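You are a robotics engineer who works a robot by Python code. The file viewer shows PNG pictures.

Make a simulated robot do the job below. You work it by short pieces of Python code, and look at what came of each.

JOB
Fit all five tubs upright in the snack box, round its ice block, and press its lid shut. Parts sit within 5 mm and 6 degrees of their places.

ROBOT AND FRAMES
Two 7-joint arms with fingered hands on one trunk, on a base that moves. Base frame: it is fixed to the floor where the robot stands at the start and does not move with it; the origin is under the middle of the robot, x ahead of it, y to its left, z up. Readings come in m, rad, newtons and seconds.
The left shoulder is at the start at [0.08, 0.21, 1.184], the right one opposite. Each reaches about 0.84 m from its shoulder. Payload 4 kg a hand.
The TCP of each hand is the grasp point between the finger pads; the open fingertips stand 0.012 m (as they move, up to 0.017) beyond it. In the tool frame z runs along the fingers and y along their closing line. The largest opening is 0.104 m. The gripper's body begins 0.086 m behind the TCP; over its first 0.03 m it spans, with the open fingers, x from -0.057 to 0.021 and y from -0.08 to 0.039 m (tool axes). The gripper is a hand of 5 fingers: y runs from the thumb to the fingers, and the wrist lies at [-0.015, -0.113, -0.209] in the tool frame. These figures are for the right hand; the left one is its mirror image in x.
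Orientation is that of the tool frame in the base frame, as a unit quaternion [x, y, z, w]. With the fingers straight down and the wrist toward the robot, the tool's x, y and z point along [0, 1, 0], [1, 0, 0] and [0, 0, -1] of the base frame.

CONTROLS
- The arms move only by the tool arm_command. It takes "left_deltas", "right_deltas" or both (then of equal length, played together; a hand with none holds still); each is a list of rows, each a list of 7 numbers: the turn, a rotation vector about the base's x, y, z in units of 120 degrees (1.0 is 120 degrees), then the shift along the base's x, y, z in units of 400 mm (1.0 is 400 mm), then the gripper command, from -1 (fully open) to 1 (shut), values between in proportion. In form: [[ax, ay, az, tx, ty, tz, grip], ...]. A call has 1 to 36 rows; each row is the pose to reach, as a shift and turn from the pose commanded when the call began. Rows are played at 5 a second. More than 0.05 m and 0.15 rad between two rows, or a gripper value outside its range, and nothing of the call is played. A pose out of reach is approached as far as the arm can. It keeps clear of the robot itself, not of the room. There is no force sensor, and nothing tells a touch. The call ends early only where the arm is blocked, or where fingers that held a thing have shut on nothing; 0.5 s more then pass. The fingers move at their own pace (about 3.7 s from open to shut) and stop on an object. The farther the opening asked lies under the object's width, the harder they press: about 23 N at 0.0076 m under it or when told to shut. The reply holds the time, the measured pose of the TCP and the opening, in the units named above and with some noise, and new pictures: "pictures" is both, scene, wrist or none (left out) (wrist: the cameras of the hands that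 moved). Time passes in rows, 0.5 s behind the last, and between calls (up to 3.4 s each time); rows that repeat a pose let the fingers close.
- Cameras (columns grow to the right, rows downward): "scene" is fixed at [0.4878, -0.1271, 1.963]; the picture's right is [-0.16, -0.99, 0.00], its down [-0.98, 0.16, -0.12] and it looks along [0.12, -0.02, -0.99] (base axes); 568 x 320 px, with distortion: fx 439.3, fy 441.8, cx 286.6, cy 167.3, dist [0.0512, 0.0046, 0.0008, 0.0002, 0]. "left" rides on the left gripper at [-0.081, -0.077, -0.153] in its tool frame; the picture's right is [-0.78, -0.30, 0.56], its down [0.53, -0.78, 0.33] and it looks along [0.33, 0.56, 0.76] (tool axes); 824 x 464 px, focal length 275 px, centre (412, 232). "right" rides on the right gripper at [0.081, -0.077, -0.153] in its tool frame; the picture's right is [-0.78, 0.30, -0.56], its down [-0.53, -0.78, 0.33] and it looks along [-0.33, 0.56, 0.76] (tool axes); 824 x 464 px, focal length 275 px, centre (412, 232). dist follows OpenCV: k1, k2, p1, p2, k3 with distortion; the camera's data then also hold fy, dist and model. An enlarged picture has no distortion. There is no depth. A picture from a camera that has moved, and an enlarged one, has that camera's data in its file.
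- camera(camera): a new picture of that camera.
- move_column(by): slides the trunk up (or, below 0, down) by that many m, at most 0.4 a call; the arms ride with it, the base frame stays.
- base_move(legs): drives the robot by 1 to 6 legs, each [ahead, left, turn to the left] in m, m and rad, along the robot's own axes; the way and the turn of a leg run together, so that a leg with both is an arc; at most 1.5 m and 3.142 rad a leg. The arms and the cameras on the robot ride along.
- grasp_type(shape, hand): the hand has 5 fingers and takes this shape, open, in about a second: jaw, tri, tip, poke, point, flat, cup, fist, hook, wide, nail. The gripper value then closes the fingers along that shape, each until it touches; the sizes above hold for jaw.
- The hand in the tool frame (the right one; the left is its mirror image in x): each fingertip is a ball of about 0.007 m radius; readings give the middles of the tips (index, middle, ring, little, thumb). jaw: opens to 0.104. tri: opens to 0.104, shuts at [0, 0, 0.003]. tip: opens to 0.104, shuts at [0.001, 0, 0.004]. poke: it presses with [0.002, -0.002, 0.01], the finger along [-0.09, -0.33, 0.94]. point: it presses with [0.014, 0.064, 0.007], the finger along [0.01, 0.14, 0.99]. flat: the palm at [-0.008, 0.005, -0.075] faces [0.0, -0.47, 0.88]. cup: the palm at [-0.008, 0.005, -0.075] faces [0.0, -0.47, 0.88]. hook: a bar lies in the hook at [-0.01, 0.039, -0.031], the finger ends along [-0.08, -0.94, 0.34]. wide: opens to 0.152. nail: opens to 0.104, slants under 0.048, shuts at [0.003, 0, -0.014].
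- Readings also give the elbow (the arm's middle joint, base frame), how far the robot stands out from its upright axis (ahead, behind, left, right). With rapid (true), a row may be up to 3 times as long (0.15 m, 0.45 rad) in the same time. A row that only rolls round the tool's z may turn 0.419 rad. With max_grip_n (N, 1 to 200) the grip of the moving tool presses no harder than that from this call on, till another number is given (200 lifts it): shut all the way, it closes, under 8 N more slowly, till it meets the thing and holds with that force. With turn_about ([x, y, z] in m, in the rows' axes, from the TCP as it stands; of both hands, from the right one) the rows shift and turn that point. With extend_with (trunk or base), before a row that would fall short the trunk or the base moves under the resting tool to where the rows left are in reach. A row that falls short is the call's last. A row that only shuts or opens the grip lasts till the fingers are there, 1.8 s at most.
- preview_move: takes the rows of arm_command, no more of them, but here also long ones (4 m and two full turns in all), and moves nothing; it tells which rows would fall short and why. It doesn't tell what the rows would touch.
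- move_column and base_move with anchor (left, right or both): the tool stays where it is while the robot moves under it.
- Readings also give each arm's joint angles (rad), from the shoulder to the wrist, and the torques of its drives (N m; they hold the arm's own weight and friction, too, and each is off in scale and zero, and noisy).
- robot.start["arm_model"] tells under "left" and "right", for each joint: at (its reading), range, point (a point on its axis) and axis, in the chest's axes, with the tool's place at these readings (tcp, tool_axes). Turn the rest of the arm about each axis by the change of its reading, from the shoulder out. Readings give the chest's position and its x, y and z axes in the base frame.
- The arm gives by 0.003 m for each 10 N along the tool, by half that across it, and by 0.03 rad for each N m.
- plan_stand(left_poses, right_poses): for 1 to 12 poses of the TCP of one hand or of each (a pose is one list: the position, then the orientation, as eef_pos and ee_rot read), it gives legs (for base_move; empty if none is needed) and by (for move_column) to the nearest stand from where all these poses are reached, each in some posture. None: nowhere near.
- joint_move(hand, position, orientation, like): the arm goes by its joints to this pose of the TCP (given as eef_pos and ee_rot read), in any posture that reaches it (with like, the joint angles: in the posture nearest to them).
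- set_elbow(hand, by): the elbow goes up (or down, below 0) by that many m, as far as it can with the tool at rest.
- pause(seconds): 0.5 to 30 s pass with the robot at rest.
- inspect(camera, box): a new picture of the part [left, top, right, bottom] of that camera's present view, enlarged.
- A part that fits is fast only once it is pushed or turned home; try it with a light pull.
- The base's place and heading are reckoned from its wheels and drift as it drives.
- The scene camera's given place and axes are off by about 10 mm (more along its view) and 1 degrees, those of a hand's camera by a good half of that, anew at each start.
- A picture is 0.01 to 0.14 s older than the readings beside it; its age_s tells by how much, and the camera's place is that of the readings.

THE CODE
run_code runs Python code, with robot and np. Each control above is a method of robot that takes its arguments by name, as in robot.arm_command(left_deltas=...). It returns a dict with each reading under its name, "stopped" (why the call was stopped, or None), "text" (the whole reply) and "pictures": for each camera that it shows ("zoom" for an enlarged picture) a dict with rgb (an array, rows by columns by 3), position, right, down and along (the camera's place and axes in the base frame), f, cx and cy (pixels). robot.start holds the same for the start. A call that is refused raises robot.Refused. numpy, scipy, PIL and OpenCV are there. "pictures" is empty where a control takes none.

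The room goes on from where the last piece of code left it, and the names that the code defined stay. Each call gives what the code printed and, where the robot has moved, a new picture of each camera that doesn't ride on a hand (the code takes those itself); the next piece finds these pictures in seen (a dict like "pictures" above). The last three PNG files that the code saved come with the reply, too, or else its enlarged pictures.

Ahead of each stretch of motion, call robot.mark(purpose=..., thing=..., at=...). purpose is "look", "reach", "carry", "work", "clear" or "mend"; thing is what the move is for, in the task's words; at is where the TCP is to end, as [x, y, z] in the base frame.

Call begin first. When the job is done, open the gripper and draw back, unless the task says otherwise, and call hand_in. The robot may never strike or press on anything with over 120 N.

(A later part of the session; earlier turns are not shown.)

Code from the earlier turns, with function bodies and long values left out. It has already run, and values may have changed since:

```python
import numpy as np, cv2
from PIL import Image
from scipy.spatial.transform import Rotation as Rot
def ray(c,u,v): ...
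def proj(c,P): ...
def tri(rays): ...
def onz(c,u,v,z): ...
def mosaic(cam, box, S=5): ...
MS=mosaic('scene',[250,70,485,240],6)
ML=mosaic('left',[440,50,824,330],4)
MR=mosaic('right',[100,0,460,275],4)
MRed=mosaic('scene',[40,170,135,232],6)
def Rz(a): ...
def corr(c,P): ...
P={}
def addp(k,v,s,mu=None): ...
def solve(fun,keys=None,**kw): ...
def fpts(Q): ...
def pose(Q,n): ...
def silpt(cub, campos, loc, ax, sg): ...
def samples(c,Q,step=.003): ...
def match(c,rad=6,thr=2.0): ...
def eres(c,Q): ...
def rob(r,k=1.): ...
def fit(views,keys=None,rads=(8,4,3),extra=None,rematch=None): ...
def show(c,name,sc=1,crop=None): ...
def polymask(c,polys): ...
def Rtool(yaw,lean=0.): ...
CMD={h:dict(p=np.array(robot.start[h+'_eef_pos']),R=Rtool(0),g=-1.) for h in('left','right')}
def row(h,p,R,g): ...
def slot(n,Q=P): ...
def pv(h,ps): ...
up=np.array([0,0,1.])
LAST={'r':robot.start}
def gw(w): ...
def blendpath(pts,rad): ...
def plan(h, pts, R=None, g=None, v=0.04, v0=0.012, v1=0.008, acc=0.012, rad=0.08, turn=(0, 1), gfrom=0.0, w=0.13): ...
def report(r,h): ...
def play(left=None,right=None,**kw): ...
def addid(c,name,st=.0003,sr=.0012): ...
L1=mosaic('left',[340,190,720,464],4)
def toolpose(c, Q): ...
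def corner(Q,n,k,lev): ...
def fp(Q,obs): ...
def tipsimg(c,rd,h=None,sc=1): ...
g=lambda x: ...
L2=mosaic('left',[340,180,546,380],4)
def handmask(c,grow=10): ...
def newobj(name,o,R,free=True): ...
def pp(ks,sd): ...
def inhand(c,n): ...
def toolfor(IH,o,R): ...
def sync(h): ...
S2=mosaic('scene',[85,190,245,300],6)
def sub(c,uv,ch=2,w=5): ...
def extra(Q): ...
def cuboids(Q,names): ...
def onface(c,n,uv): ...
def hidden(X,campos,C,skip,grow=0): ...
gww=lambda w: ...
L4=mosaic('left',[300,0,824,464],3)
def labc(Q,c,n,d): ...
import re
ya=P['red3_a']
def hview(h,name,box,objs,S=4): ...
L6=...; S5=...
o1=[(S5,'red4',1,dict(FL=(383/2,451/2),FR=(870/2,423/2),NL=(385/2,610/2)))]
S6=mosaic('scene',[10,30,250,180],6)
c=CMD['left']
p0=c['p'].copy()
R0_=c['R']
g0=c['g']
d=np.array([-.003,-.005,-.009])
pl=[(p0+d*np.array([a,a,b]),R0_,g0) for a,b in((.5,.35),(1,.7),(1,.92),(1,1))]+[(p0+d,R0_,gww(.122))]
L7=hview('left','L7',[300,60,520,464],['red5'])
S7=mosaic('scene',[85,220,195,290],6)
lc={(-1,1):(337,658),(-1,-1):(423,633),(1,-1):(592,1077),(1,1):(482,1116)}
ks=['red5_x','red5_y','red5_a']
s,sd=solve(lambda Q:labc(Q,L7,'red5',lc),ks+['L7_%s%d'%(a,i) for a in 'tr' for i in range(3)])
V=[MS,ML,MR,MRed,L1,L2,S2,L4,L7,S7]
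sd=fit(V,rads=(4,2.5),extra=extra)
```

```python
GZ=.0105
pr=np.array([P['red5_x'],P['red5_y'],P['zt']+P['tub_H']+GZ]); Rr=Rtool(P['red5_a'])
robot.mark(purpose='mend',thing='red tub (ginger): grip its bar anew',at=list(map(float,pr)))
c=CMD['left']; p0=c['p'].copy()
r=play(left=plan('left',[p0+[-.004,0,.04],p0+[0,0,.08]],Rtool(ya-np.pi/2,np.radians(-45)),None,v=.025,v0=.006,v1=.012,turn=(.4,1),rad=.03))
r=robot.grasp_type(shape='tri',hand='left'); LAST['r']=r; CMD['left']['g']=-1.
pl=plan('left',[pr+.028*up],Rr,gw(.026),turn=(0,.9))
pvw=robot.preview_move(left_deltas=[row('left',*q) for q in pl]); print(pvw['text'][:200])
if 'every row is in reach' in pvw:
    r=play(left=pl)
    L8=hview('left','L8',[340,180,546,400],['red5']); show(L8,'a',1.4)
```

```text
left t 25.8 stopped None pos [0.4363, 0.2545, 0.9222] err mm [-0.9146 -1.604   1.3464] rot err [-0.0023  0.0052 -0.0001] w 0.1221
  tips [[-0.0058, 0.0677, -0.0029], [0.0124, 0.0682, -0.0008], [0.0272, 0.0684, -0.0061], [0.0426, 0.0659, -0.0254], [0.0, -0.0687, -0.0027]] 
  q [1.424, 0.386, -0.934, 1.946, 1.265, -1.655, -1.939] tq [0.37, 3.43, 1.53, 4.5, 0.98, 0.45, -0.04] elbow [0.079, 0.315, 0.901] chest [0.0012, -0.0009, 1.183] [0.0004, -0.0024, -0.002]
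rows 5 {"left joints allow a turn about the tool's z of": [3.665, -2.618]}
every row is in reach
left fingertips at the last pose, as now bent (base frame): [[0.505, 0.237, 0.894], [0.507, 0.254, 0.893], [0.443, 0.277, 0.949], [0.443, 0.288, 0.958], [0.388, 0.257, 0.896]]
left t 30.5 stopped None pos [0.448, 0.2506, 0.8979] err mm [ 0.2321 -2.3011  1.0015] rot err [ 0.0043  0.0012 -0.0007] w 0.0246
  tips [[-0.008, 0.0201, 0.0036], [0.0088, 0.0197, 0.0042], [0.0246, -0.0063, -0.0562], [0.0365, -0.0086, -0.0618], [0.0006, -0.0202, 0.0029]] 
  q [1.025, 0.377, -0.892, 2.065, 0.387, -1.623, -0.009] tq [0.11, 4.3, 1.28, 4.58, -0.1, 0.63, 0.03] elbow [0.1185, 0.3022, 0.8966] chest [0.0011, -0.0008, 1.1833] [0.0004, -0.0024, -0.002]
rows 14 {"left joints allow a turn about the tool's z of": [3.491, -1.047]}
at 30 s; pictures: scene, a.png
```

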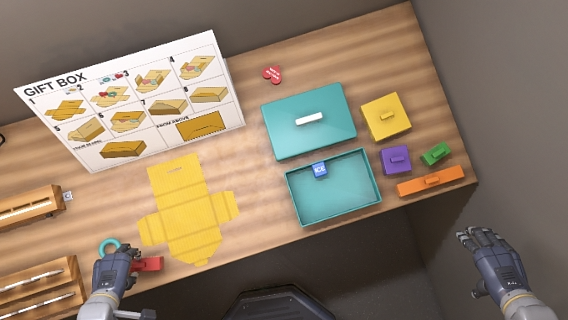

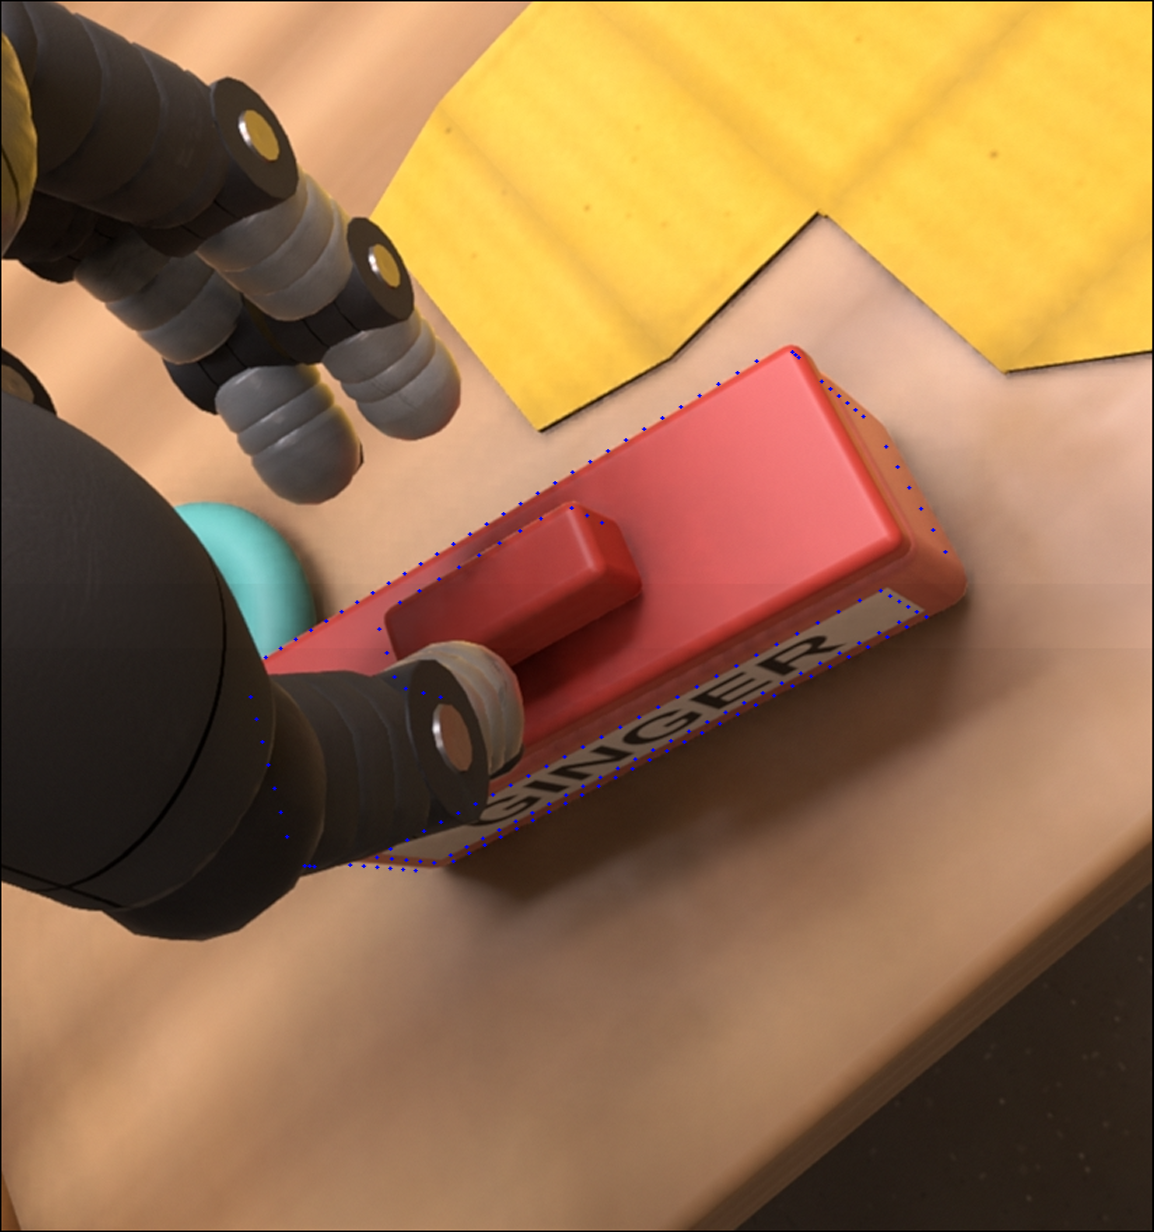

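```python
def idk(c): return [c['id']+'_%s%d'%(a,i) for a in 'tr' for i in range(3)]
def fingermask(c,grow=.0035):
    # mask of the hand from a fixed outline and the fingertip readings
    h=c['cam']; S=c['f']/275.4; p,R=toolpose(c,P); cc=corr(c,P); m=np.zeros(c['rgb'].shape[:2],np.uint8)
    N=lambda q:(((np.array(q,float) if h=='left' else np.array(q,float)*[-1,1]+[824,0])-[412,232])*S+[c['cx'],c['cy']]).astype(np.int32)
    cv2.fillPoly(m,[N([(0,270),(120,270),(300,163),(335,166),(350,195),(345,228),(330,243),(355,255),(378,278),(388,300),(402,325),(390,346),(372,353),(300,325),(225,440),(215,464),(0,464)])],1)
    tips=c['rd'][h+'_fingertips']
    for i,base in((0,[(335,172),(345,215),(385,195)]),(1,[(340,205),(345,232)]),(4,[(380,295),(392,340)])):
        X=p+R@tips[i]; pts=[]
        for off,rr in((np.zeros(3),.007+grow*(1.3 if i==4 else .6)),(R@np.array([0,.007*(-1 if i==4 else 1),-.017]),.009+grow)):
            uv=proj(cc,X+off)[0]; rp=rr*c['f']/((X+off-cc['position'])@cc['along'])
            th=np.linspace(0,6.28,16); pts+=list(uv+rp*np.c_[np.cos(th),np.sin(th)])
        cv2.fillConvexPoly(m,cv2.convexHull(np.vstack([np.array(pts).astype(np.int32),N(base)])),1)
    c['mask']=m>0
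def show(c,name,sc=1,crop=None):
    im=cv2.resize(c['rgb'],None,fx=sc,fy=sc,interpolation=cv2.INTER_CUBIC)
    for d in samples(c,P):
        for u,v in d['uv']: cv2.circle(im,(int((u*sc-.5)*16),int((v*sc-.5)*16)),22,(255,0,0) if d['k'][0][:3] not in('red','ora') else (0,0,255),-1,cv2.LINE_AA,4)
    if crop: im=im[int(crop[1]*sc):int(crop[3]*sc),int(crop[0]*sc):int(crop[2]*sc)]
    Image.fromarray(im).save(name+'.png')
def adopt(c,k=1.):
    h=c['cam']; p,R=toolpose(c,P); dp=p-CMD[h]['p']; dr=Rot.from_matrix(R@CMD[h]['R'].T).as_rotvec()
    print('seen minus commanded, mm',dp*1000,'rad',dr); CMD[h]['p']=CMD[h]['p']+k*dp; CMD[h]['R']=Rot.from_rotvec(k*dr).as_matrix()@CMD[h]['R']
fingermask(L8); sd=fit([L8],idk(L8),rads=(8,3)); pp(list(sd),sd); adopt(L8)
pl=plan('left',[pr+.014*up,pr],Rr,gw(.022),v=.012,v1=.002,acc=.005,rad=.008)
pl+=[(pr,Rr,gw(.022)),(pr,Rr,1.)]
r=play(left=pl,max_grip_n=5)
L9=hview('left','L9',[340,180,546,400],['red6']); fingermask(L9)
ks=newobj('red6',*pose(P,'red5')); sd=fit([L9],ks,rads=(12,6,3)); pp(ks,sd); print(inhand(L9,'red6')); show(L9,'a',2,(100,100,800,700))
```

```text
fit [(136, 0.1)]
{'L8_t0': (-0.0006, 0.0003), 'L8_t1': (0.0003, 0.0003), 'L8_t2': (0.0002, 0.0003), 'L8_r0': (-0.001, 0.0013), 'L8_r1': (-0.002, 0.0014), 'L8_r2': (-0.0011, 0.0013)}
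seen minus commanded, mm [ 0.302  -1.2887  1.2328] rad [0.0054 0.0004 0.0013]
left t 32.7 stopped None pos [0.447, 0.253, 0.8697] err mm [-0.7679  0.0989  0.8015] rot err [-0.0028  0.0001  0.0007] w 0.0143
  tips [[-0.0091, 0.0116, 0.0033], [0.0085, 0.0165, 0.0044], [0.0242, -0.0071, -0.0591], [0.0361, -0.0077, -0.0647], [0.0001, -0.0153, 0.0031]] 
  q [1.066, 0.278, -0.908, 2.026, 0.342, -1.538, -0.094] tq [0.03, 3.51, 0.68, 3.91, 0.03, 0.38, -0.1] elbow [0.099, 0.2803, 0.892] chest [0.0021, -0.0006, 1.1822] [0.0004, -0.0024, -0.002]
rows 6 {"left joints allow a turn about the tool's z of": [3.491, -1.222]}
fit [(60, 0.77)]
{'red6_x': (0.449, 0.0004), 'red6_y': (0.2534, 0.0003), 'red6_a': (-0.1095, 0.0142), 'red6_z': (-0.005, 0.001), 'red6_rx': (-0.0235, 0.0228), 'red6_ry': (0.0486, 0.014)}
(array([0.0008, 0.002 , 0.0542]), array([[-0.0152,  0.9997,  0.0199],
       [ 0.9987,  0.0142,  0.0491],
       [ 0.0488,  0.0207, -0.9986]]))
at 33 s; pictures: scene, a.png
```

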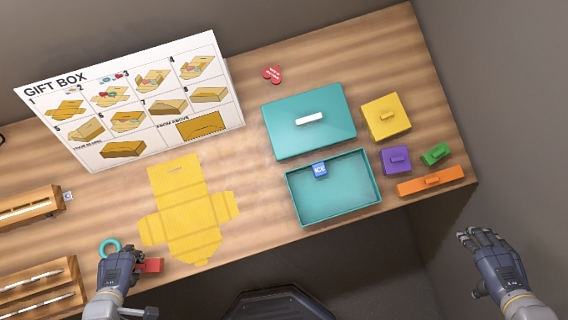

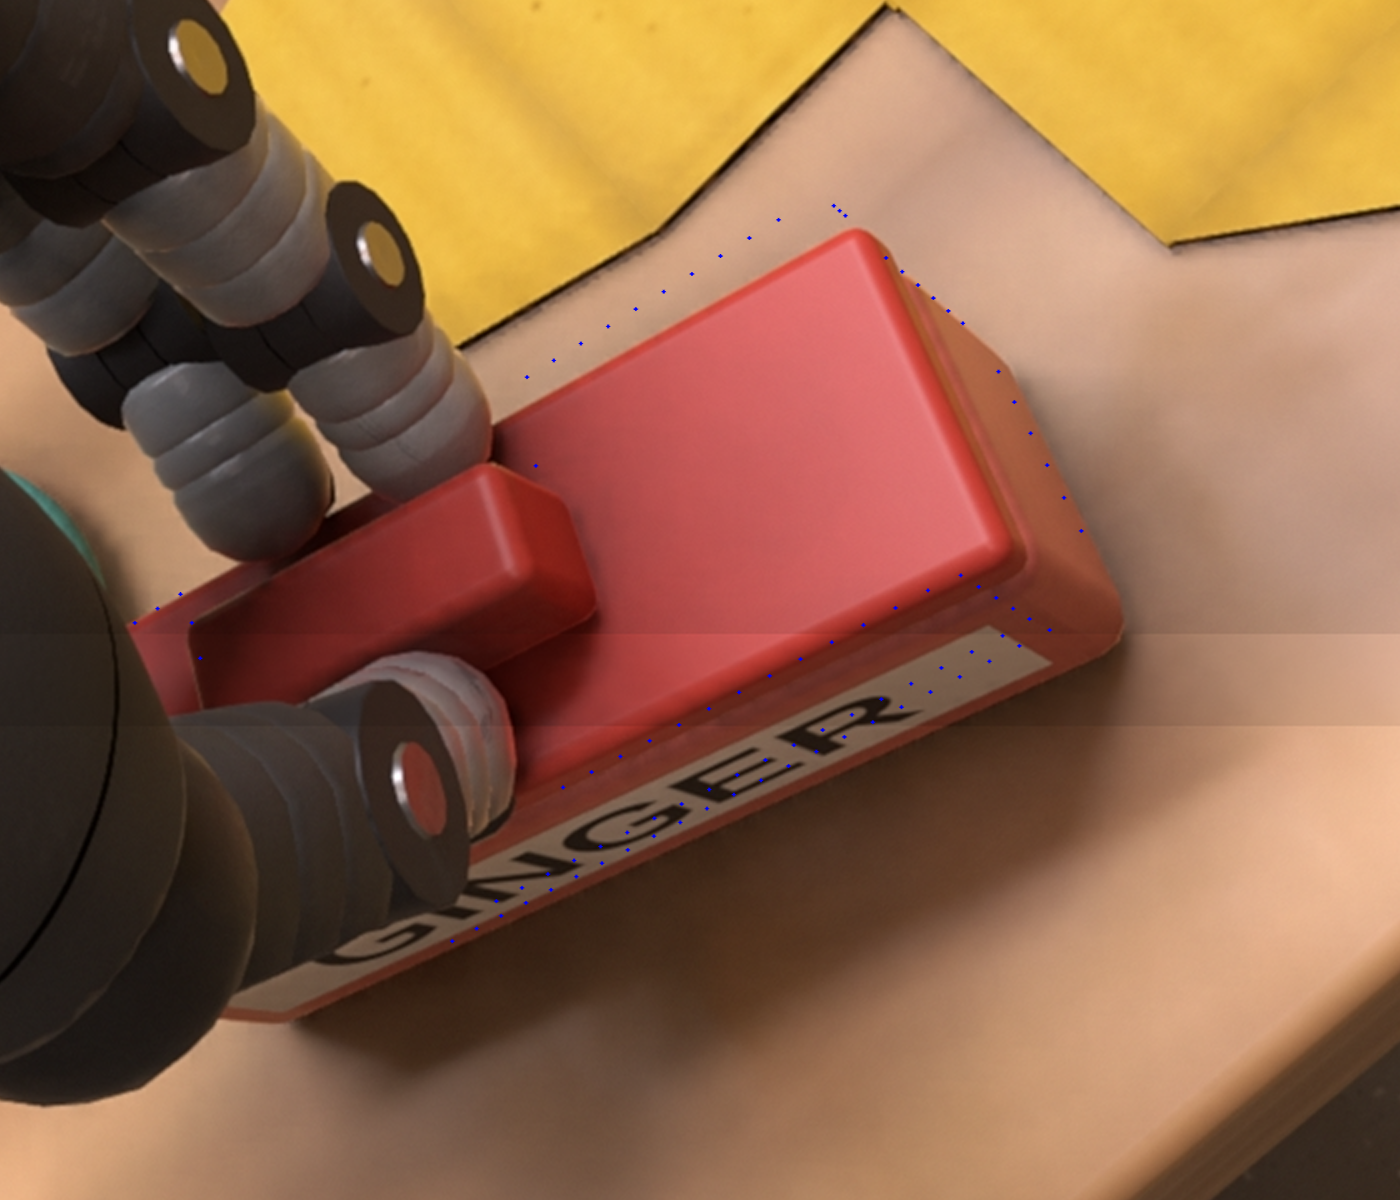

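```python
r=robot.pause(seconds=1.0); LAST['r']=r; report(r,'left')
def fitheld(c,n,o,R,views=None,yaws=(-.12,-.08,-.04,0,.04,.08,.12),more=()):
    best=None; views=views or [c]
    for da in yaws:
        ks=newobj(n,o,Rz(da)@R)
        import io,contextlib
        with contextlib.redirect_stdout(io.StringIO()):
            fit([c],ks[:3],rads=(10,)); fit([c],ks,rads=(6,3))
        e=eres(c,P); sc=(np.abs(e)<.6).sum()
        if best is None or sc>best[0]: best=(sc,{k:P[k] for k in ks})
    P.update(best[1]); sd=fit(views,ks+list(more),rads=(4,2.5)); pp(ks,sd); print('in hand',*inhand(c,n)); return ks
L9=hview('left','L9',[340,180,546,400],['red6']); fingermask(L9,.002)
fitheld(L9,'red6',*pose(P,'red5')); show(L9,'a',2,(100,100,800,700))
```

```text
left t 33.7 stopped None pos [0.447, 0.2531, 0.8697] err mm [-0.7679  0.1989  0.8015] rot err [-0.0028  0.0001  0.0007] w 0.0142
  tips [[-0.0093, 0.011, 0.0029], [0.0085, 0.0165, 0.0044], [0.0256, -0.0058, -0.0638], [0.037, -0.0057, -0.0707], [0.0001, -0.0153, 0.0031]] 
  q [1.066, 0.278, -0.909, 2.026, 0.34, -1.538, -0.094] tq [0.04, 3.45, 0.71, 4.15, 0.0, 0.42, -0.02] elbow [0.099, 0.2803, 0.892] chest [0.0022, -0.0007, 1.1822] [0.0004, -0.0024, -0.002]
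fit [(105, 0.06)]
{'red6_x': (0.4464, 0.0002), 'red6_y': (0.2523, 0.0002), 'red6_a': (-0.1325, 0.0034), 'red6_z': (-0.0004, 0.0004), 'red6_rx': (0.0025, 0.0072), 'red6_ry': (0.0036, 0.0054)}
in hand [-0.0007 -0.0006  0.0496] [[-0.0377  0.9993 -0.0054]
 [ 0.9993  0.0377  0.0037]
 [ 0.0039 -0.0053 -1.    ]]
at 34 s; pictures: scene, a.png
```

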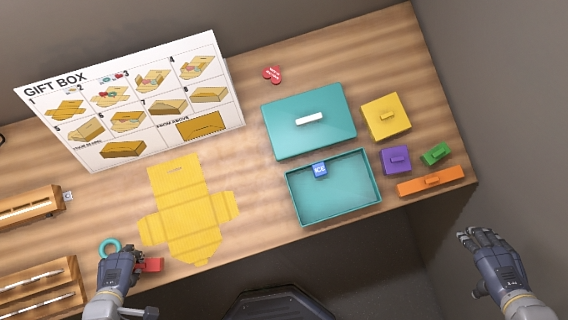

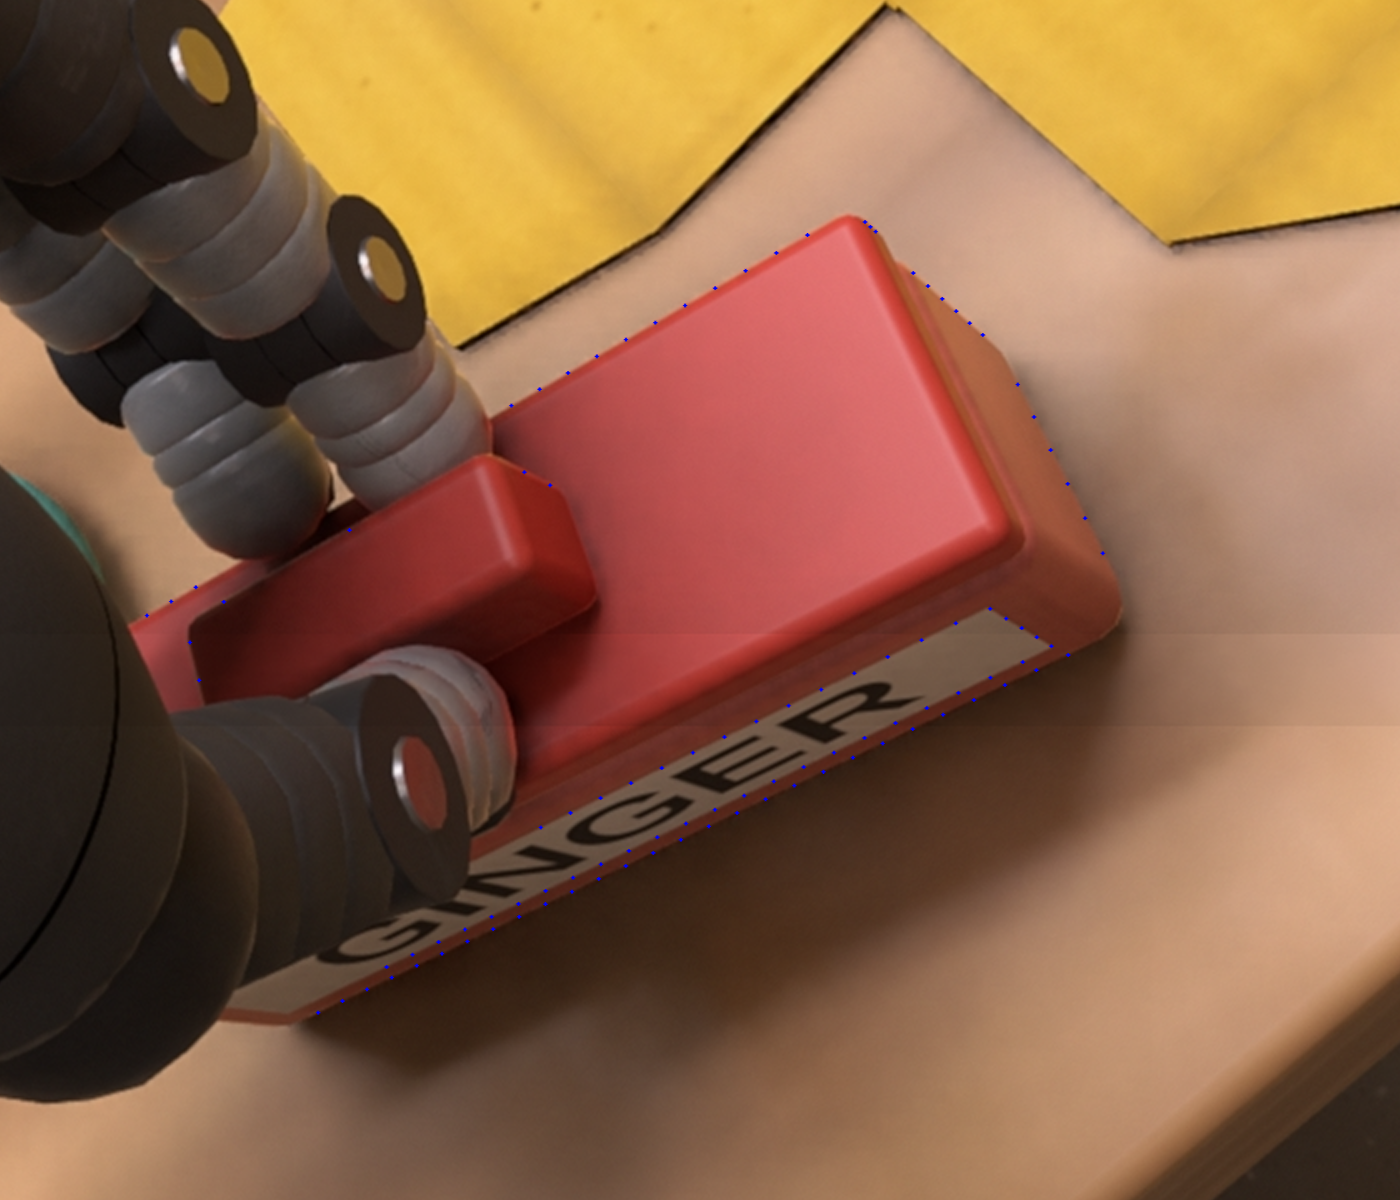

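```python
s,a=slot('red')
robot.mark(purpose='carry',thing='red tub (ginger)',at=list(map(float,s+.05*up)))
r=play(left=[(pr+z*up,Rr,1.) for z in(.002,.005,.008,.009)])
def held(c,IH):
    p,R=toolpose(c,P); return p+R@IH[0],R@IH[1]
IH=inhand(L9,'red6')
L10=hview('left','L10',[340,180,546,400],['red7']); fingermask(L10,.002)
fitheld(L10,'red7',*held(L10,IH),yaws=(-.24,-.18,-.12,-.06,0,.06)); show(L10,'a',2,(100,100,800,700))
```

```text
left t 34.7 stopped None pos [0.4475, 0.2529, 0.8777] err mm [-0.2679 -0.0011 -0.1985] rot err [-0.0042  0.0016  0.0007] w 0.0131
  tips [[-0.0087, 0.0095, 0.0038], [0.0069, 0.0146, 0.0032], [0.0253, -0.0052, -0.0634], [0.037, -0.0057, -0.0707], [0.0, -0.0134, 0.0023]] 
  q [1.056, 0.304, -0.897, 2.037, 0.358, -1.566, -0.075] tq [-0.1, 4.64, 1.28, 4.91, 0.12, 0.72, 0.02] elbow [0.1077, 0.2859, 0.8929] chest [0.0026, -0.0005, 1.1822] [0.0004, -0.0024, -0.002]
rows 4 {"left joints allow a turn about the tool's z of": [3.491, -1.222]}
fit [(99, 0.04)]
{'red7_x': (0.4466, 0.0002), 'red7_y': (0.2547, 0.0002), 'red7_a': (-0.2602, 0.0033), 'red7_z': (0.0066, 0.0004), 'red7_rx': (0.0208, 0.0075), 'red7_ry': (0.0229, 0.0055)}
in hand [ 0.0019 -0.001   0.0506] [[-0.1643  0.986  -0.0286]
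 [ 0.9862  0.1649  0.0179]
 [ 0.0224 -0.0253 -0.9994]]
at 35 s; pictures: scene, a.png
```

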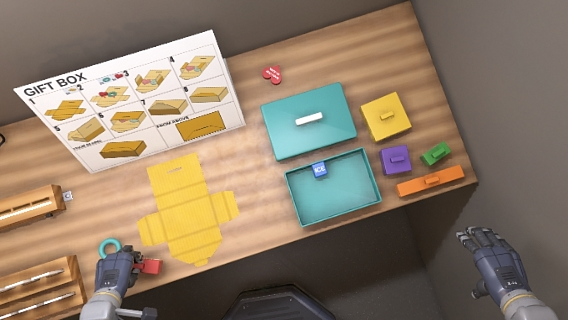

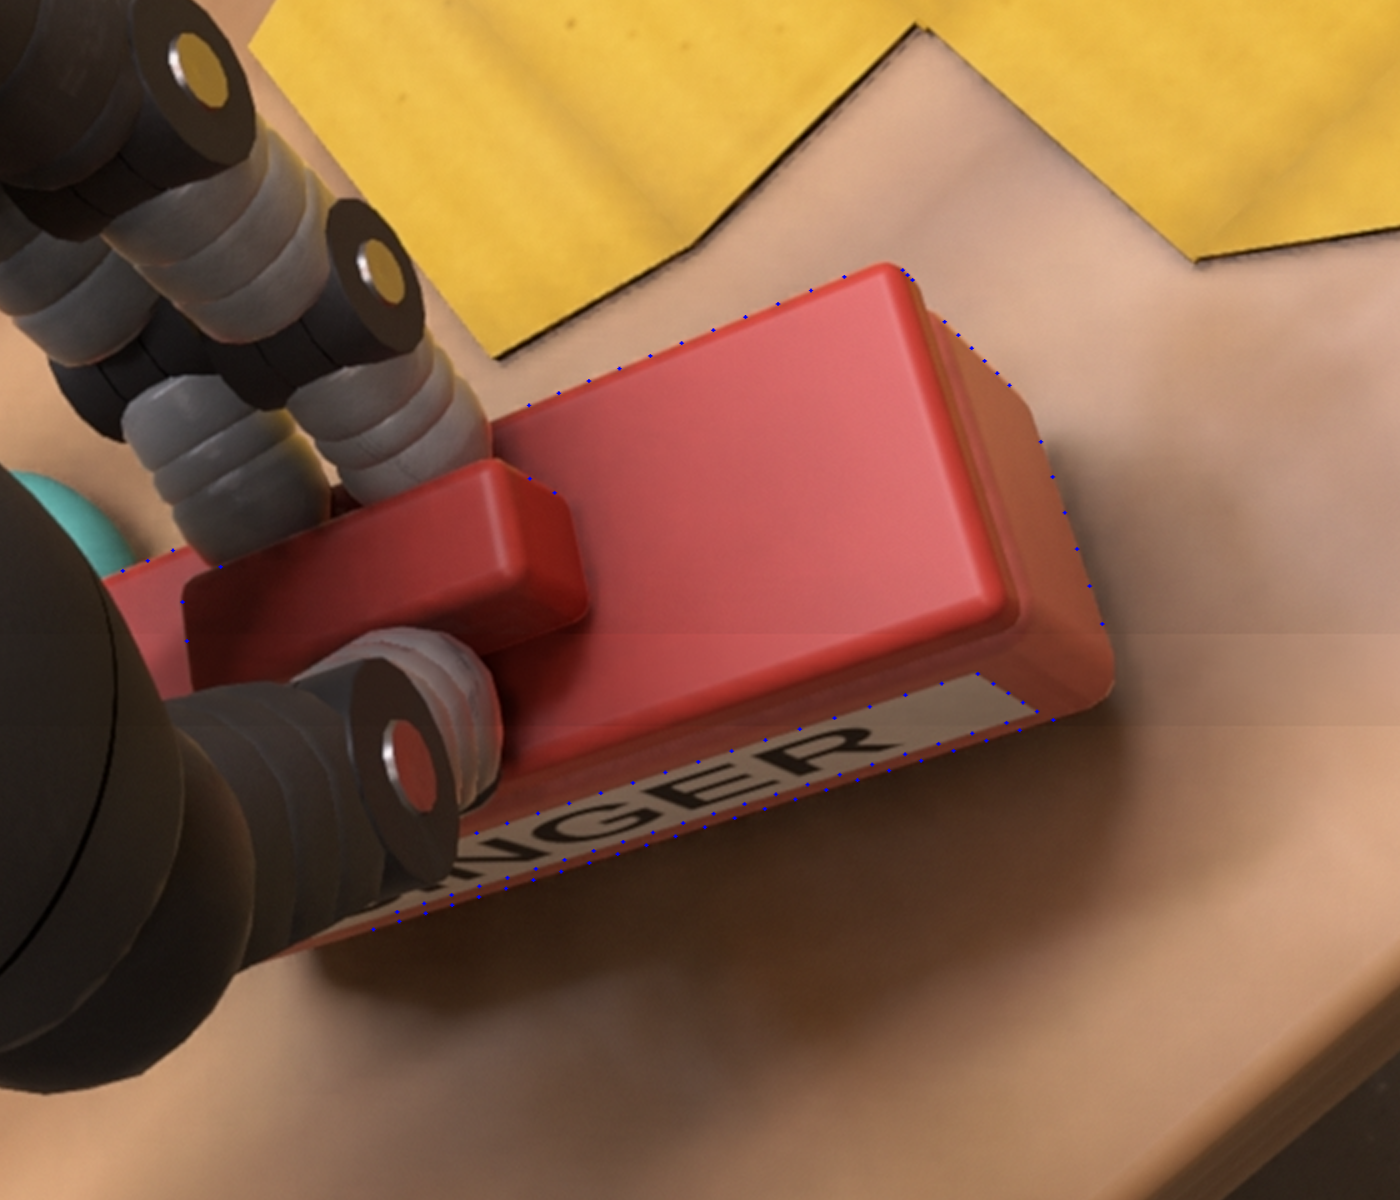

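```python
IH=inhand(L10,'red7')
r=robot.pause(seconds=2.0); LAST['r']=r; report(r,'left')
L10=hview('left','L10',[340,180,546,400],['red7']); fingermask(L10,.002)
fitheld(L10,'red7',*held(L10,IH),yaws=(-.06,0,.06,.12)); show(L10,'a',2,(100,100,800,700))
```

```text
left t 36.7 stopped None pos [0.4475, 0.253, 0.8776] err mm [-0.2679  0.0989 -0.2985] rot err [-0.0042  0.0016  0.0007] w 0.0131
  tips [[-0.0087, 0.0095, 0.0038], [0.0069, 0.0146, 0.0032], [0.0253, -0.0052, -0.0634], [0.037, -0.0057, -0.0707], [0.0, -0.0134, 0.0023]] 
  q [1.056, 0.304, -0.897, 2.037, 0.358, -1.566, -0.075] tq [0.03, 4.22, 1.16, 5.05, 0.03, 0.76, -0.02] elbow [0.1077, 0.2859, 0.8929] chest [0.0026, -0.0004, 1.1822] [0.0004, -0.0024, -0.002]
fit [(99, 0.04)]
{'red7_x': (0.4467, 0.0002), 'red7_y': (0.2548, 0.0002), 'red7_a': (-0.2606, 0.0033), 'red7_z': (0.0065, 0.0004), 'red7_rx': (0.0197, 0.0075), 'red7_ry': (0.0224, 0.0055)}
in hand [ 0.0019 -0.0009  0.0506] [[-0.1647  0.986  -0.0274]
 [ 0.9861  0.1652  0.0176]
 [ 0.0219 -0.0241 -0.9995]]
at 37 s; pictures: scene, a.png
```

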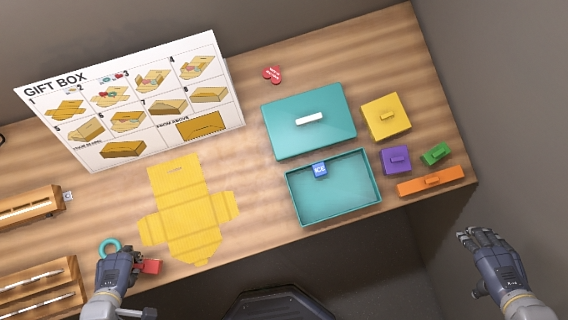

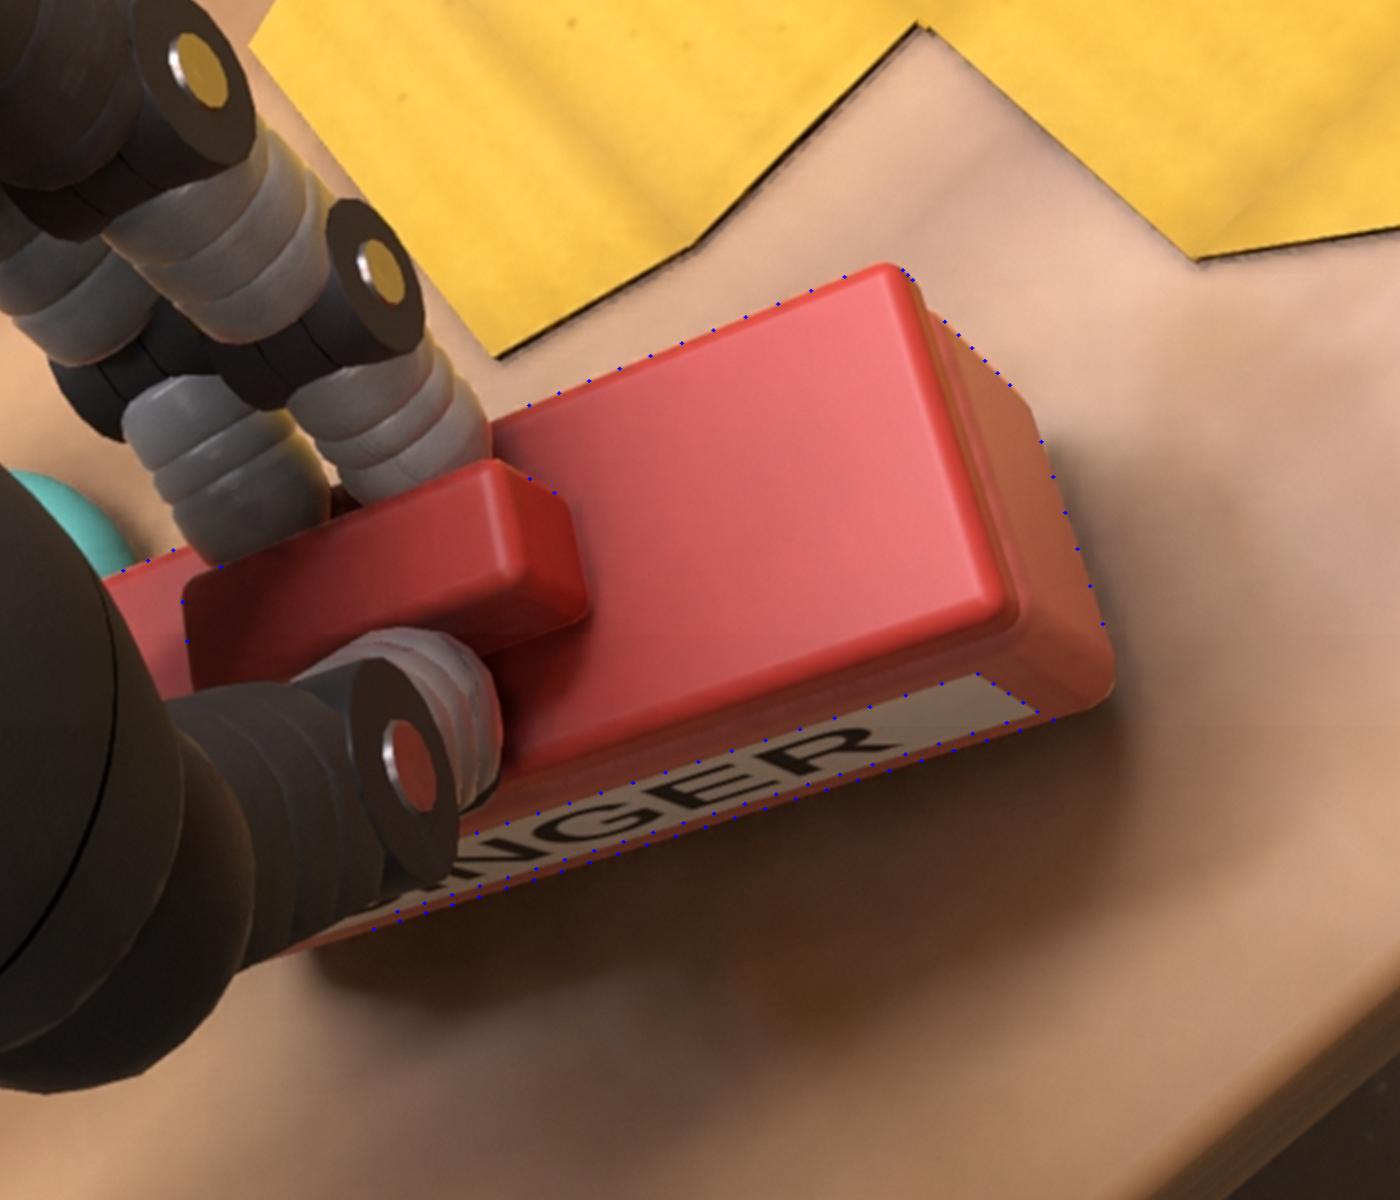

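```python
IH=inhand(L10,'red7')
s,a=slot('red'); Rb=Rz(P['box_a']); HOV=P['box_H']-P['floor']+.010
ph,Rh=toolfor(IH,s+Rb@[.002,-.002,0]+HOV*up,Rz(a))
p0=CMD['left']['p']
pl=plan('left',[p0+[.003,-.004,.025],np.array([.53,-.05,ph[2]+.008]),ph],Rh,1.,v=.028,v0=.004,v1=.004,acc=.005,rad=[.03,.06],turn=(.05,.95),w=.1)
pvw=robot.preview_move(left_deltas=[row('left',*q) for q in pl]); print(len(pl),pvw['text'][:100])
if 'every row is in reach' in pvw:
    r=play(left=pl,pictures='wrist')
    L11=hview('left','L11',[280,0,640,420],['red8','box']); fingermask(L11,.002)
    ks=newobj('red8',*held(L11,IH)); show(L11,'a',.9)
    S8=mosaic('scene',[250,135,400,245],6); S8['objs']=['red8','box']; show(S8,'b',1.5)
```

```text
21 every row is in reach
left fingertips at the last pose, as now bent (base frame): [[0.53, -0.18, 0.9
left t 41.3 stopped None pos [0.5336, -0.1698, 0.9302] err mm [-1.4108 -1.8118 -0.9168] rot err [-0.0004  0.0017 -0.0018] w 0.0109
  tips [[-0.0085, 0.0099, 0.004], [0.0085, 0.0127, 0.0031], [0.0253, -0.0052, -0.0634], [0.037, -0.0057, -0.0707], [0.0, -0.0131, 0.003]] 
  q [-0.176, 1.129, -0.841, 0.995, 1.035, -1.234, -0.363] tq [0.07, 11.34, 3.19, 4.79, 0.24, 0.8, 0.04] elbow [0.3456, 0.1773, 1.0456] chest [0.0022, -0.0019, 1.1839] [0.0004, -0.0024, -0.002]
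rows 21 {"left joints allow a turn about the tool's z of": [0.698, -2.094]}
at 41 s; pictures: scene, a.png, b.png
```

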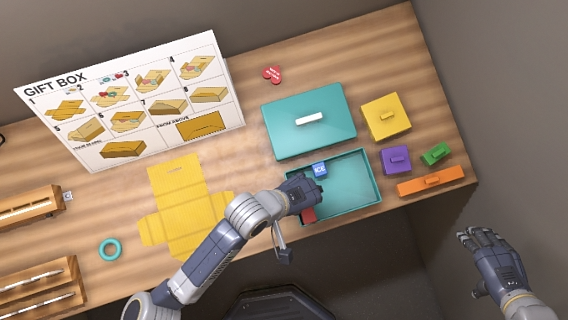

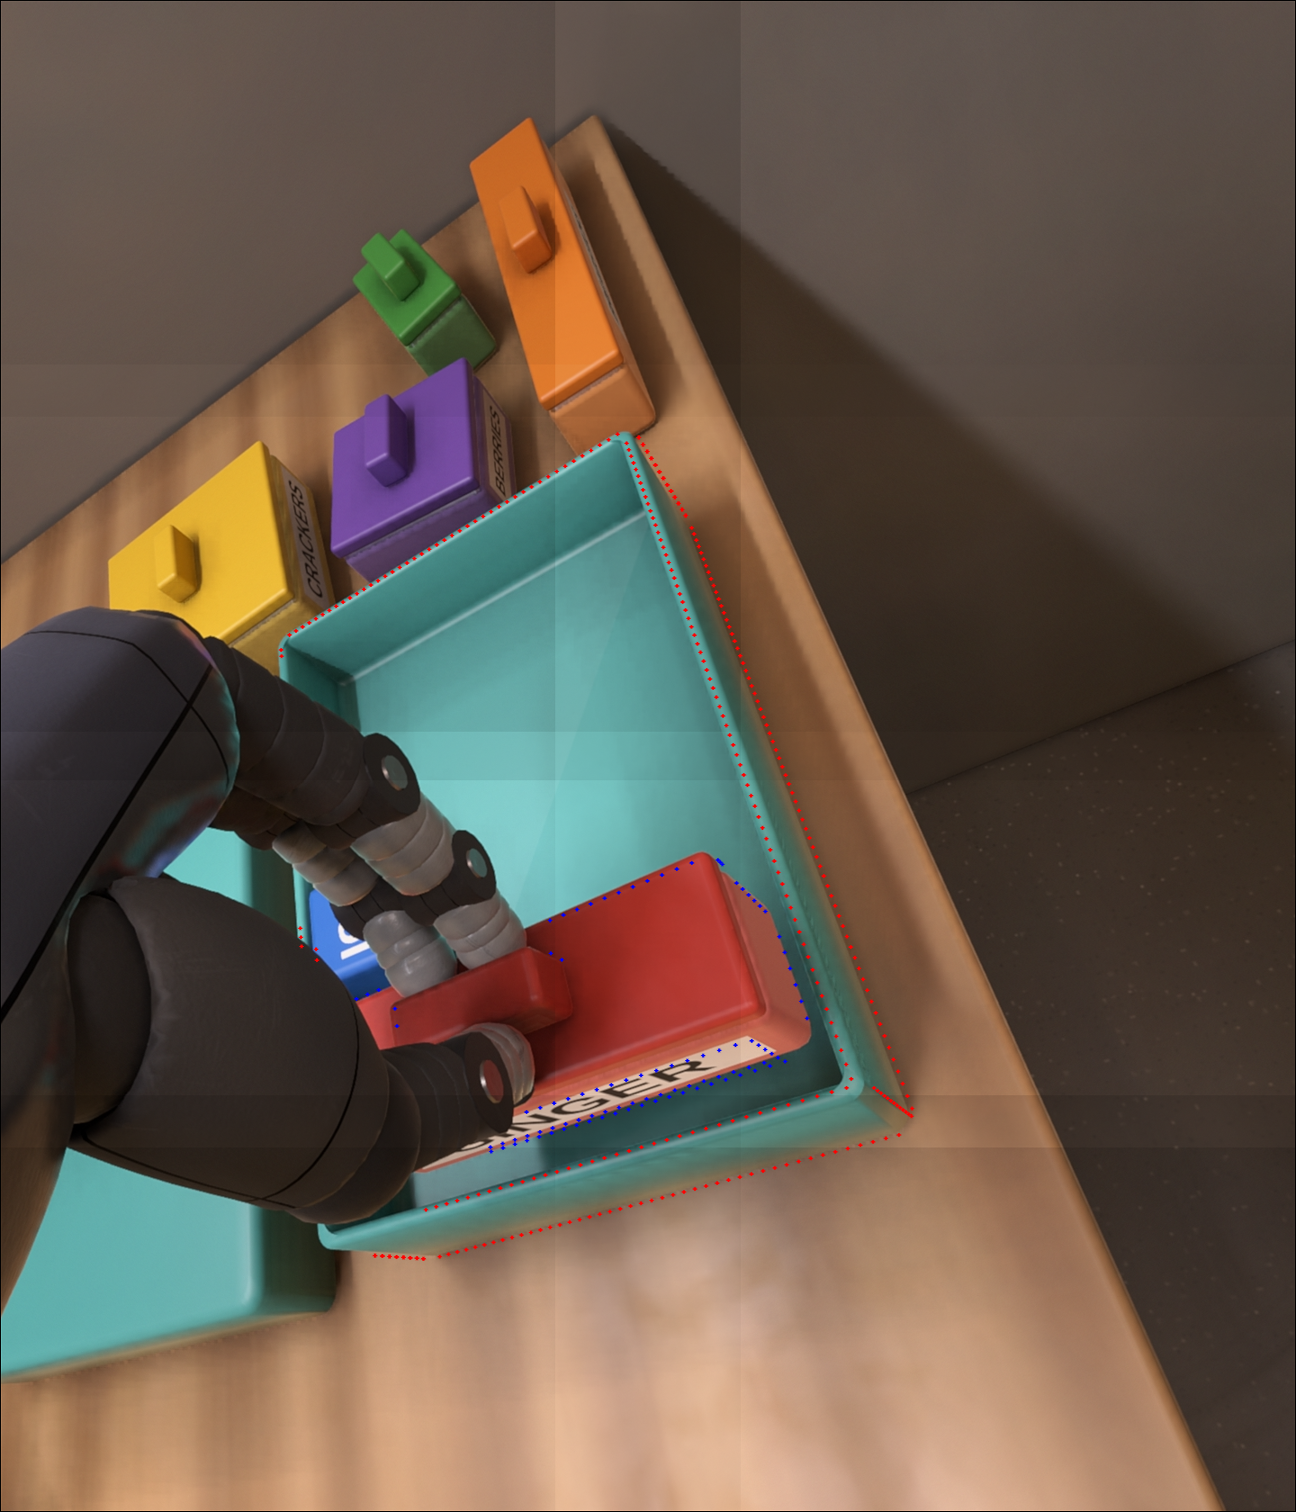

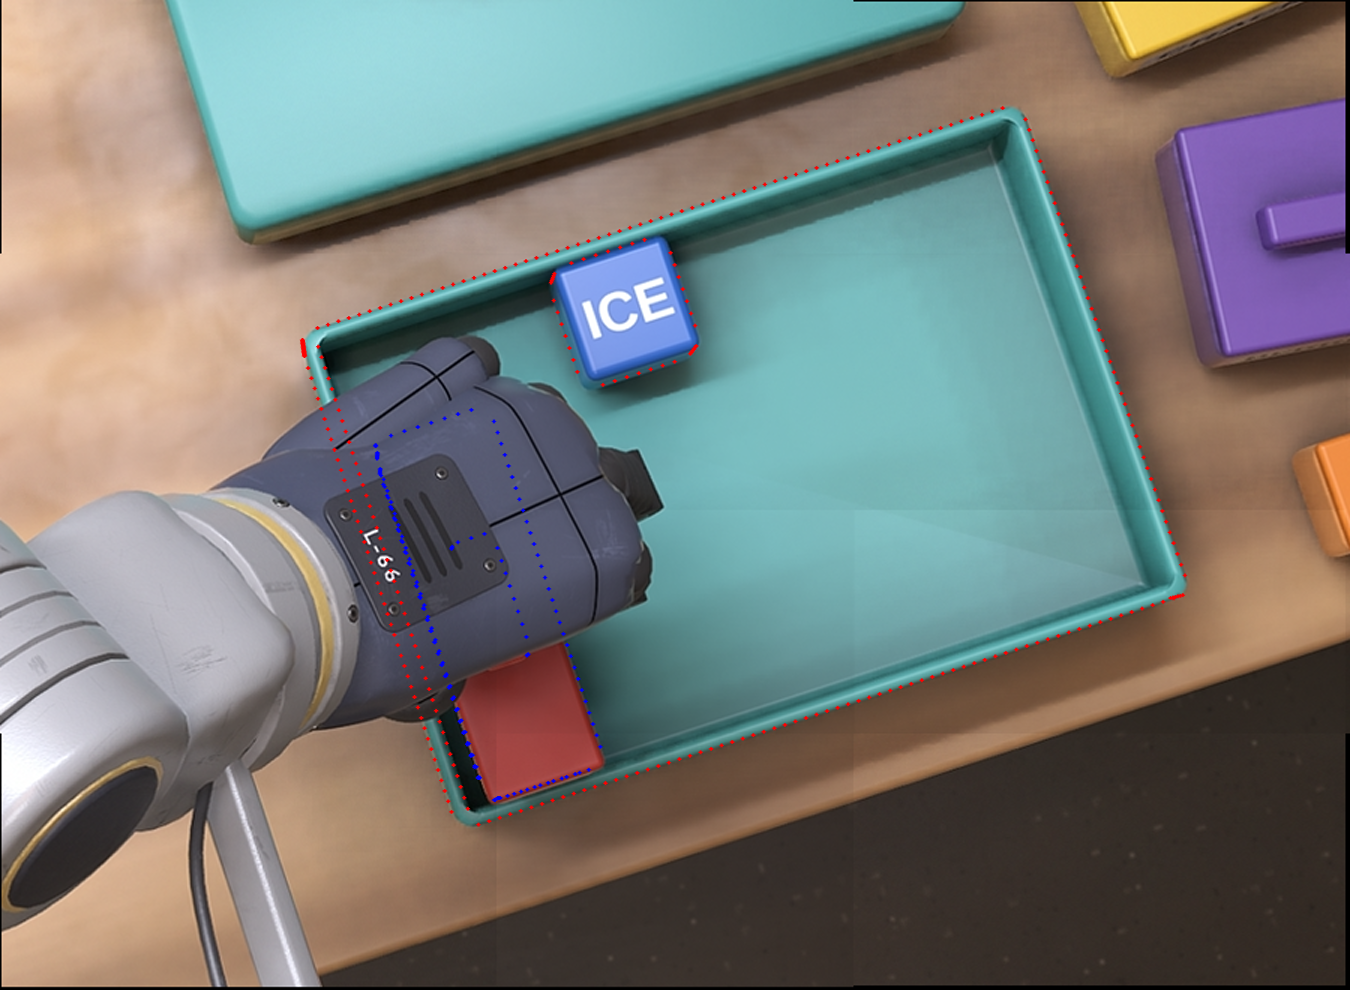

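```python
L11['objs']=['box','ora','pur','gre','yel','red8']
polymask(S8,[np.array([(0,500),(200,470),(330,385),(450,320),(520,360),(680,450),(660,610),(570,650),(470,690),(445,730),(330,740),(330,990),(0,990)])/1.5])
fitheld(L11,'red8',*held(L11,IH),views=[L11,S8],yaws=(0,.04),more=idk(L11)); adopt(L11,0)
def inbox(n,b='box'):
    o,R=pose(P,n); s,a=slot(n[:3]); Rb=Rz(P[b+'_a'])
    print(n,'offset from slot (far,left,up) mm',Rb.T@(o-s)*1000,'rot deg',np.degrees(Rot.from_matrix(Rb.T@R@Rz(a).T@Rb).as_rotvec()))
inbox('red8'); show(L11,'a',1.6,(300,800,1100,1450)); show(S8,'b',4,(240,380,480,600))
```

```text
fit [(859, 0.21), (339, 0.21)]
{'red8_x': (0.5321, 0.0002), 'red8_y': (-0.1701, 0.0002), 'red8_a': (-1.4007, 0.0032), 'red8_z': (0.06, 0.0004), 'red8_rx': (-0.0304, 0.0073), 'red8_ry': (-0.0265, 0.0052)}
in hand [ 0.0012 -0.0003  0.0496] [[-0.153   0.9882  0.0046]
 [ 0.9882  0.1531 -0.0057]
 [-0.0063  0.0037 -1.    ]]
seen minus commanded, mm [-2.7815 -1.579  -0.9256] rad [ 0.001   0.0025 -0.0015]
red8 offset from slot (far,left,up) mm [-1.7162 -3.6773 42.5626] rot deg [-1.5279  1.7337  0.6119]
at 41 s; pictures: a.png, b.png
```

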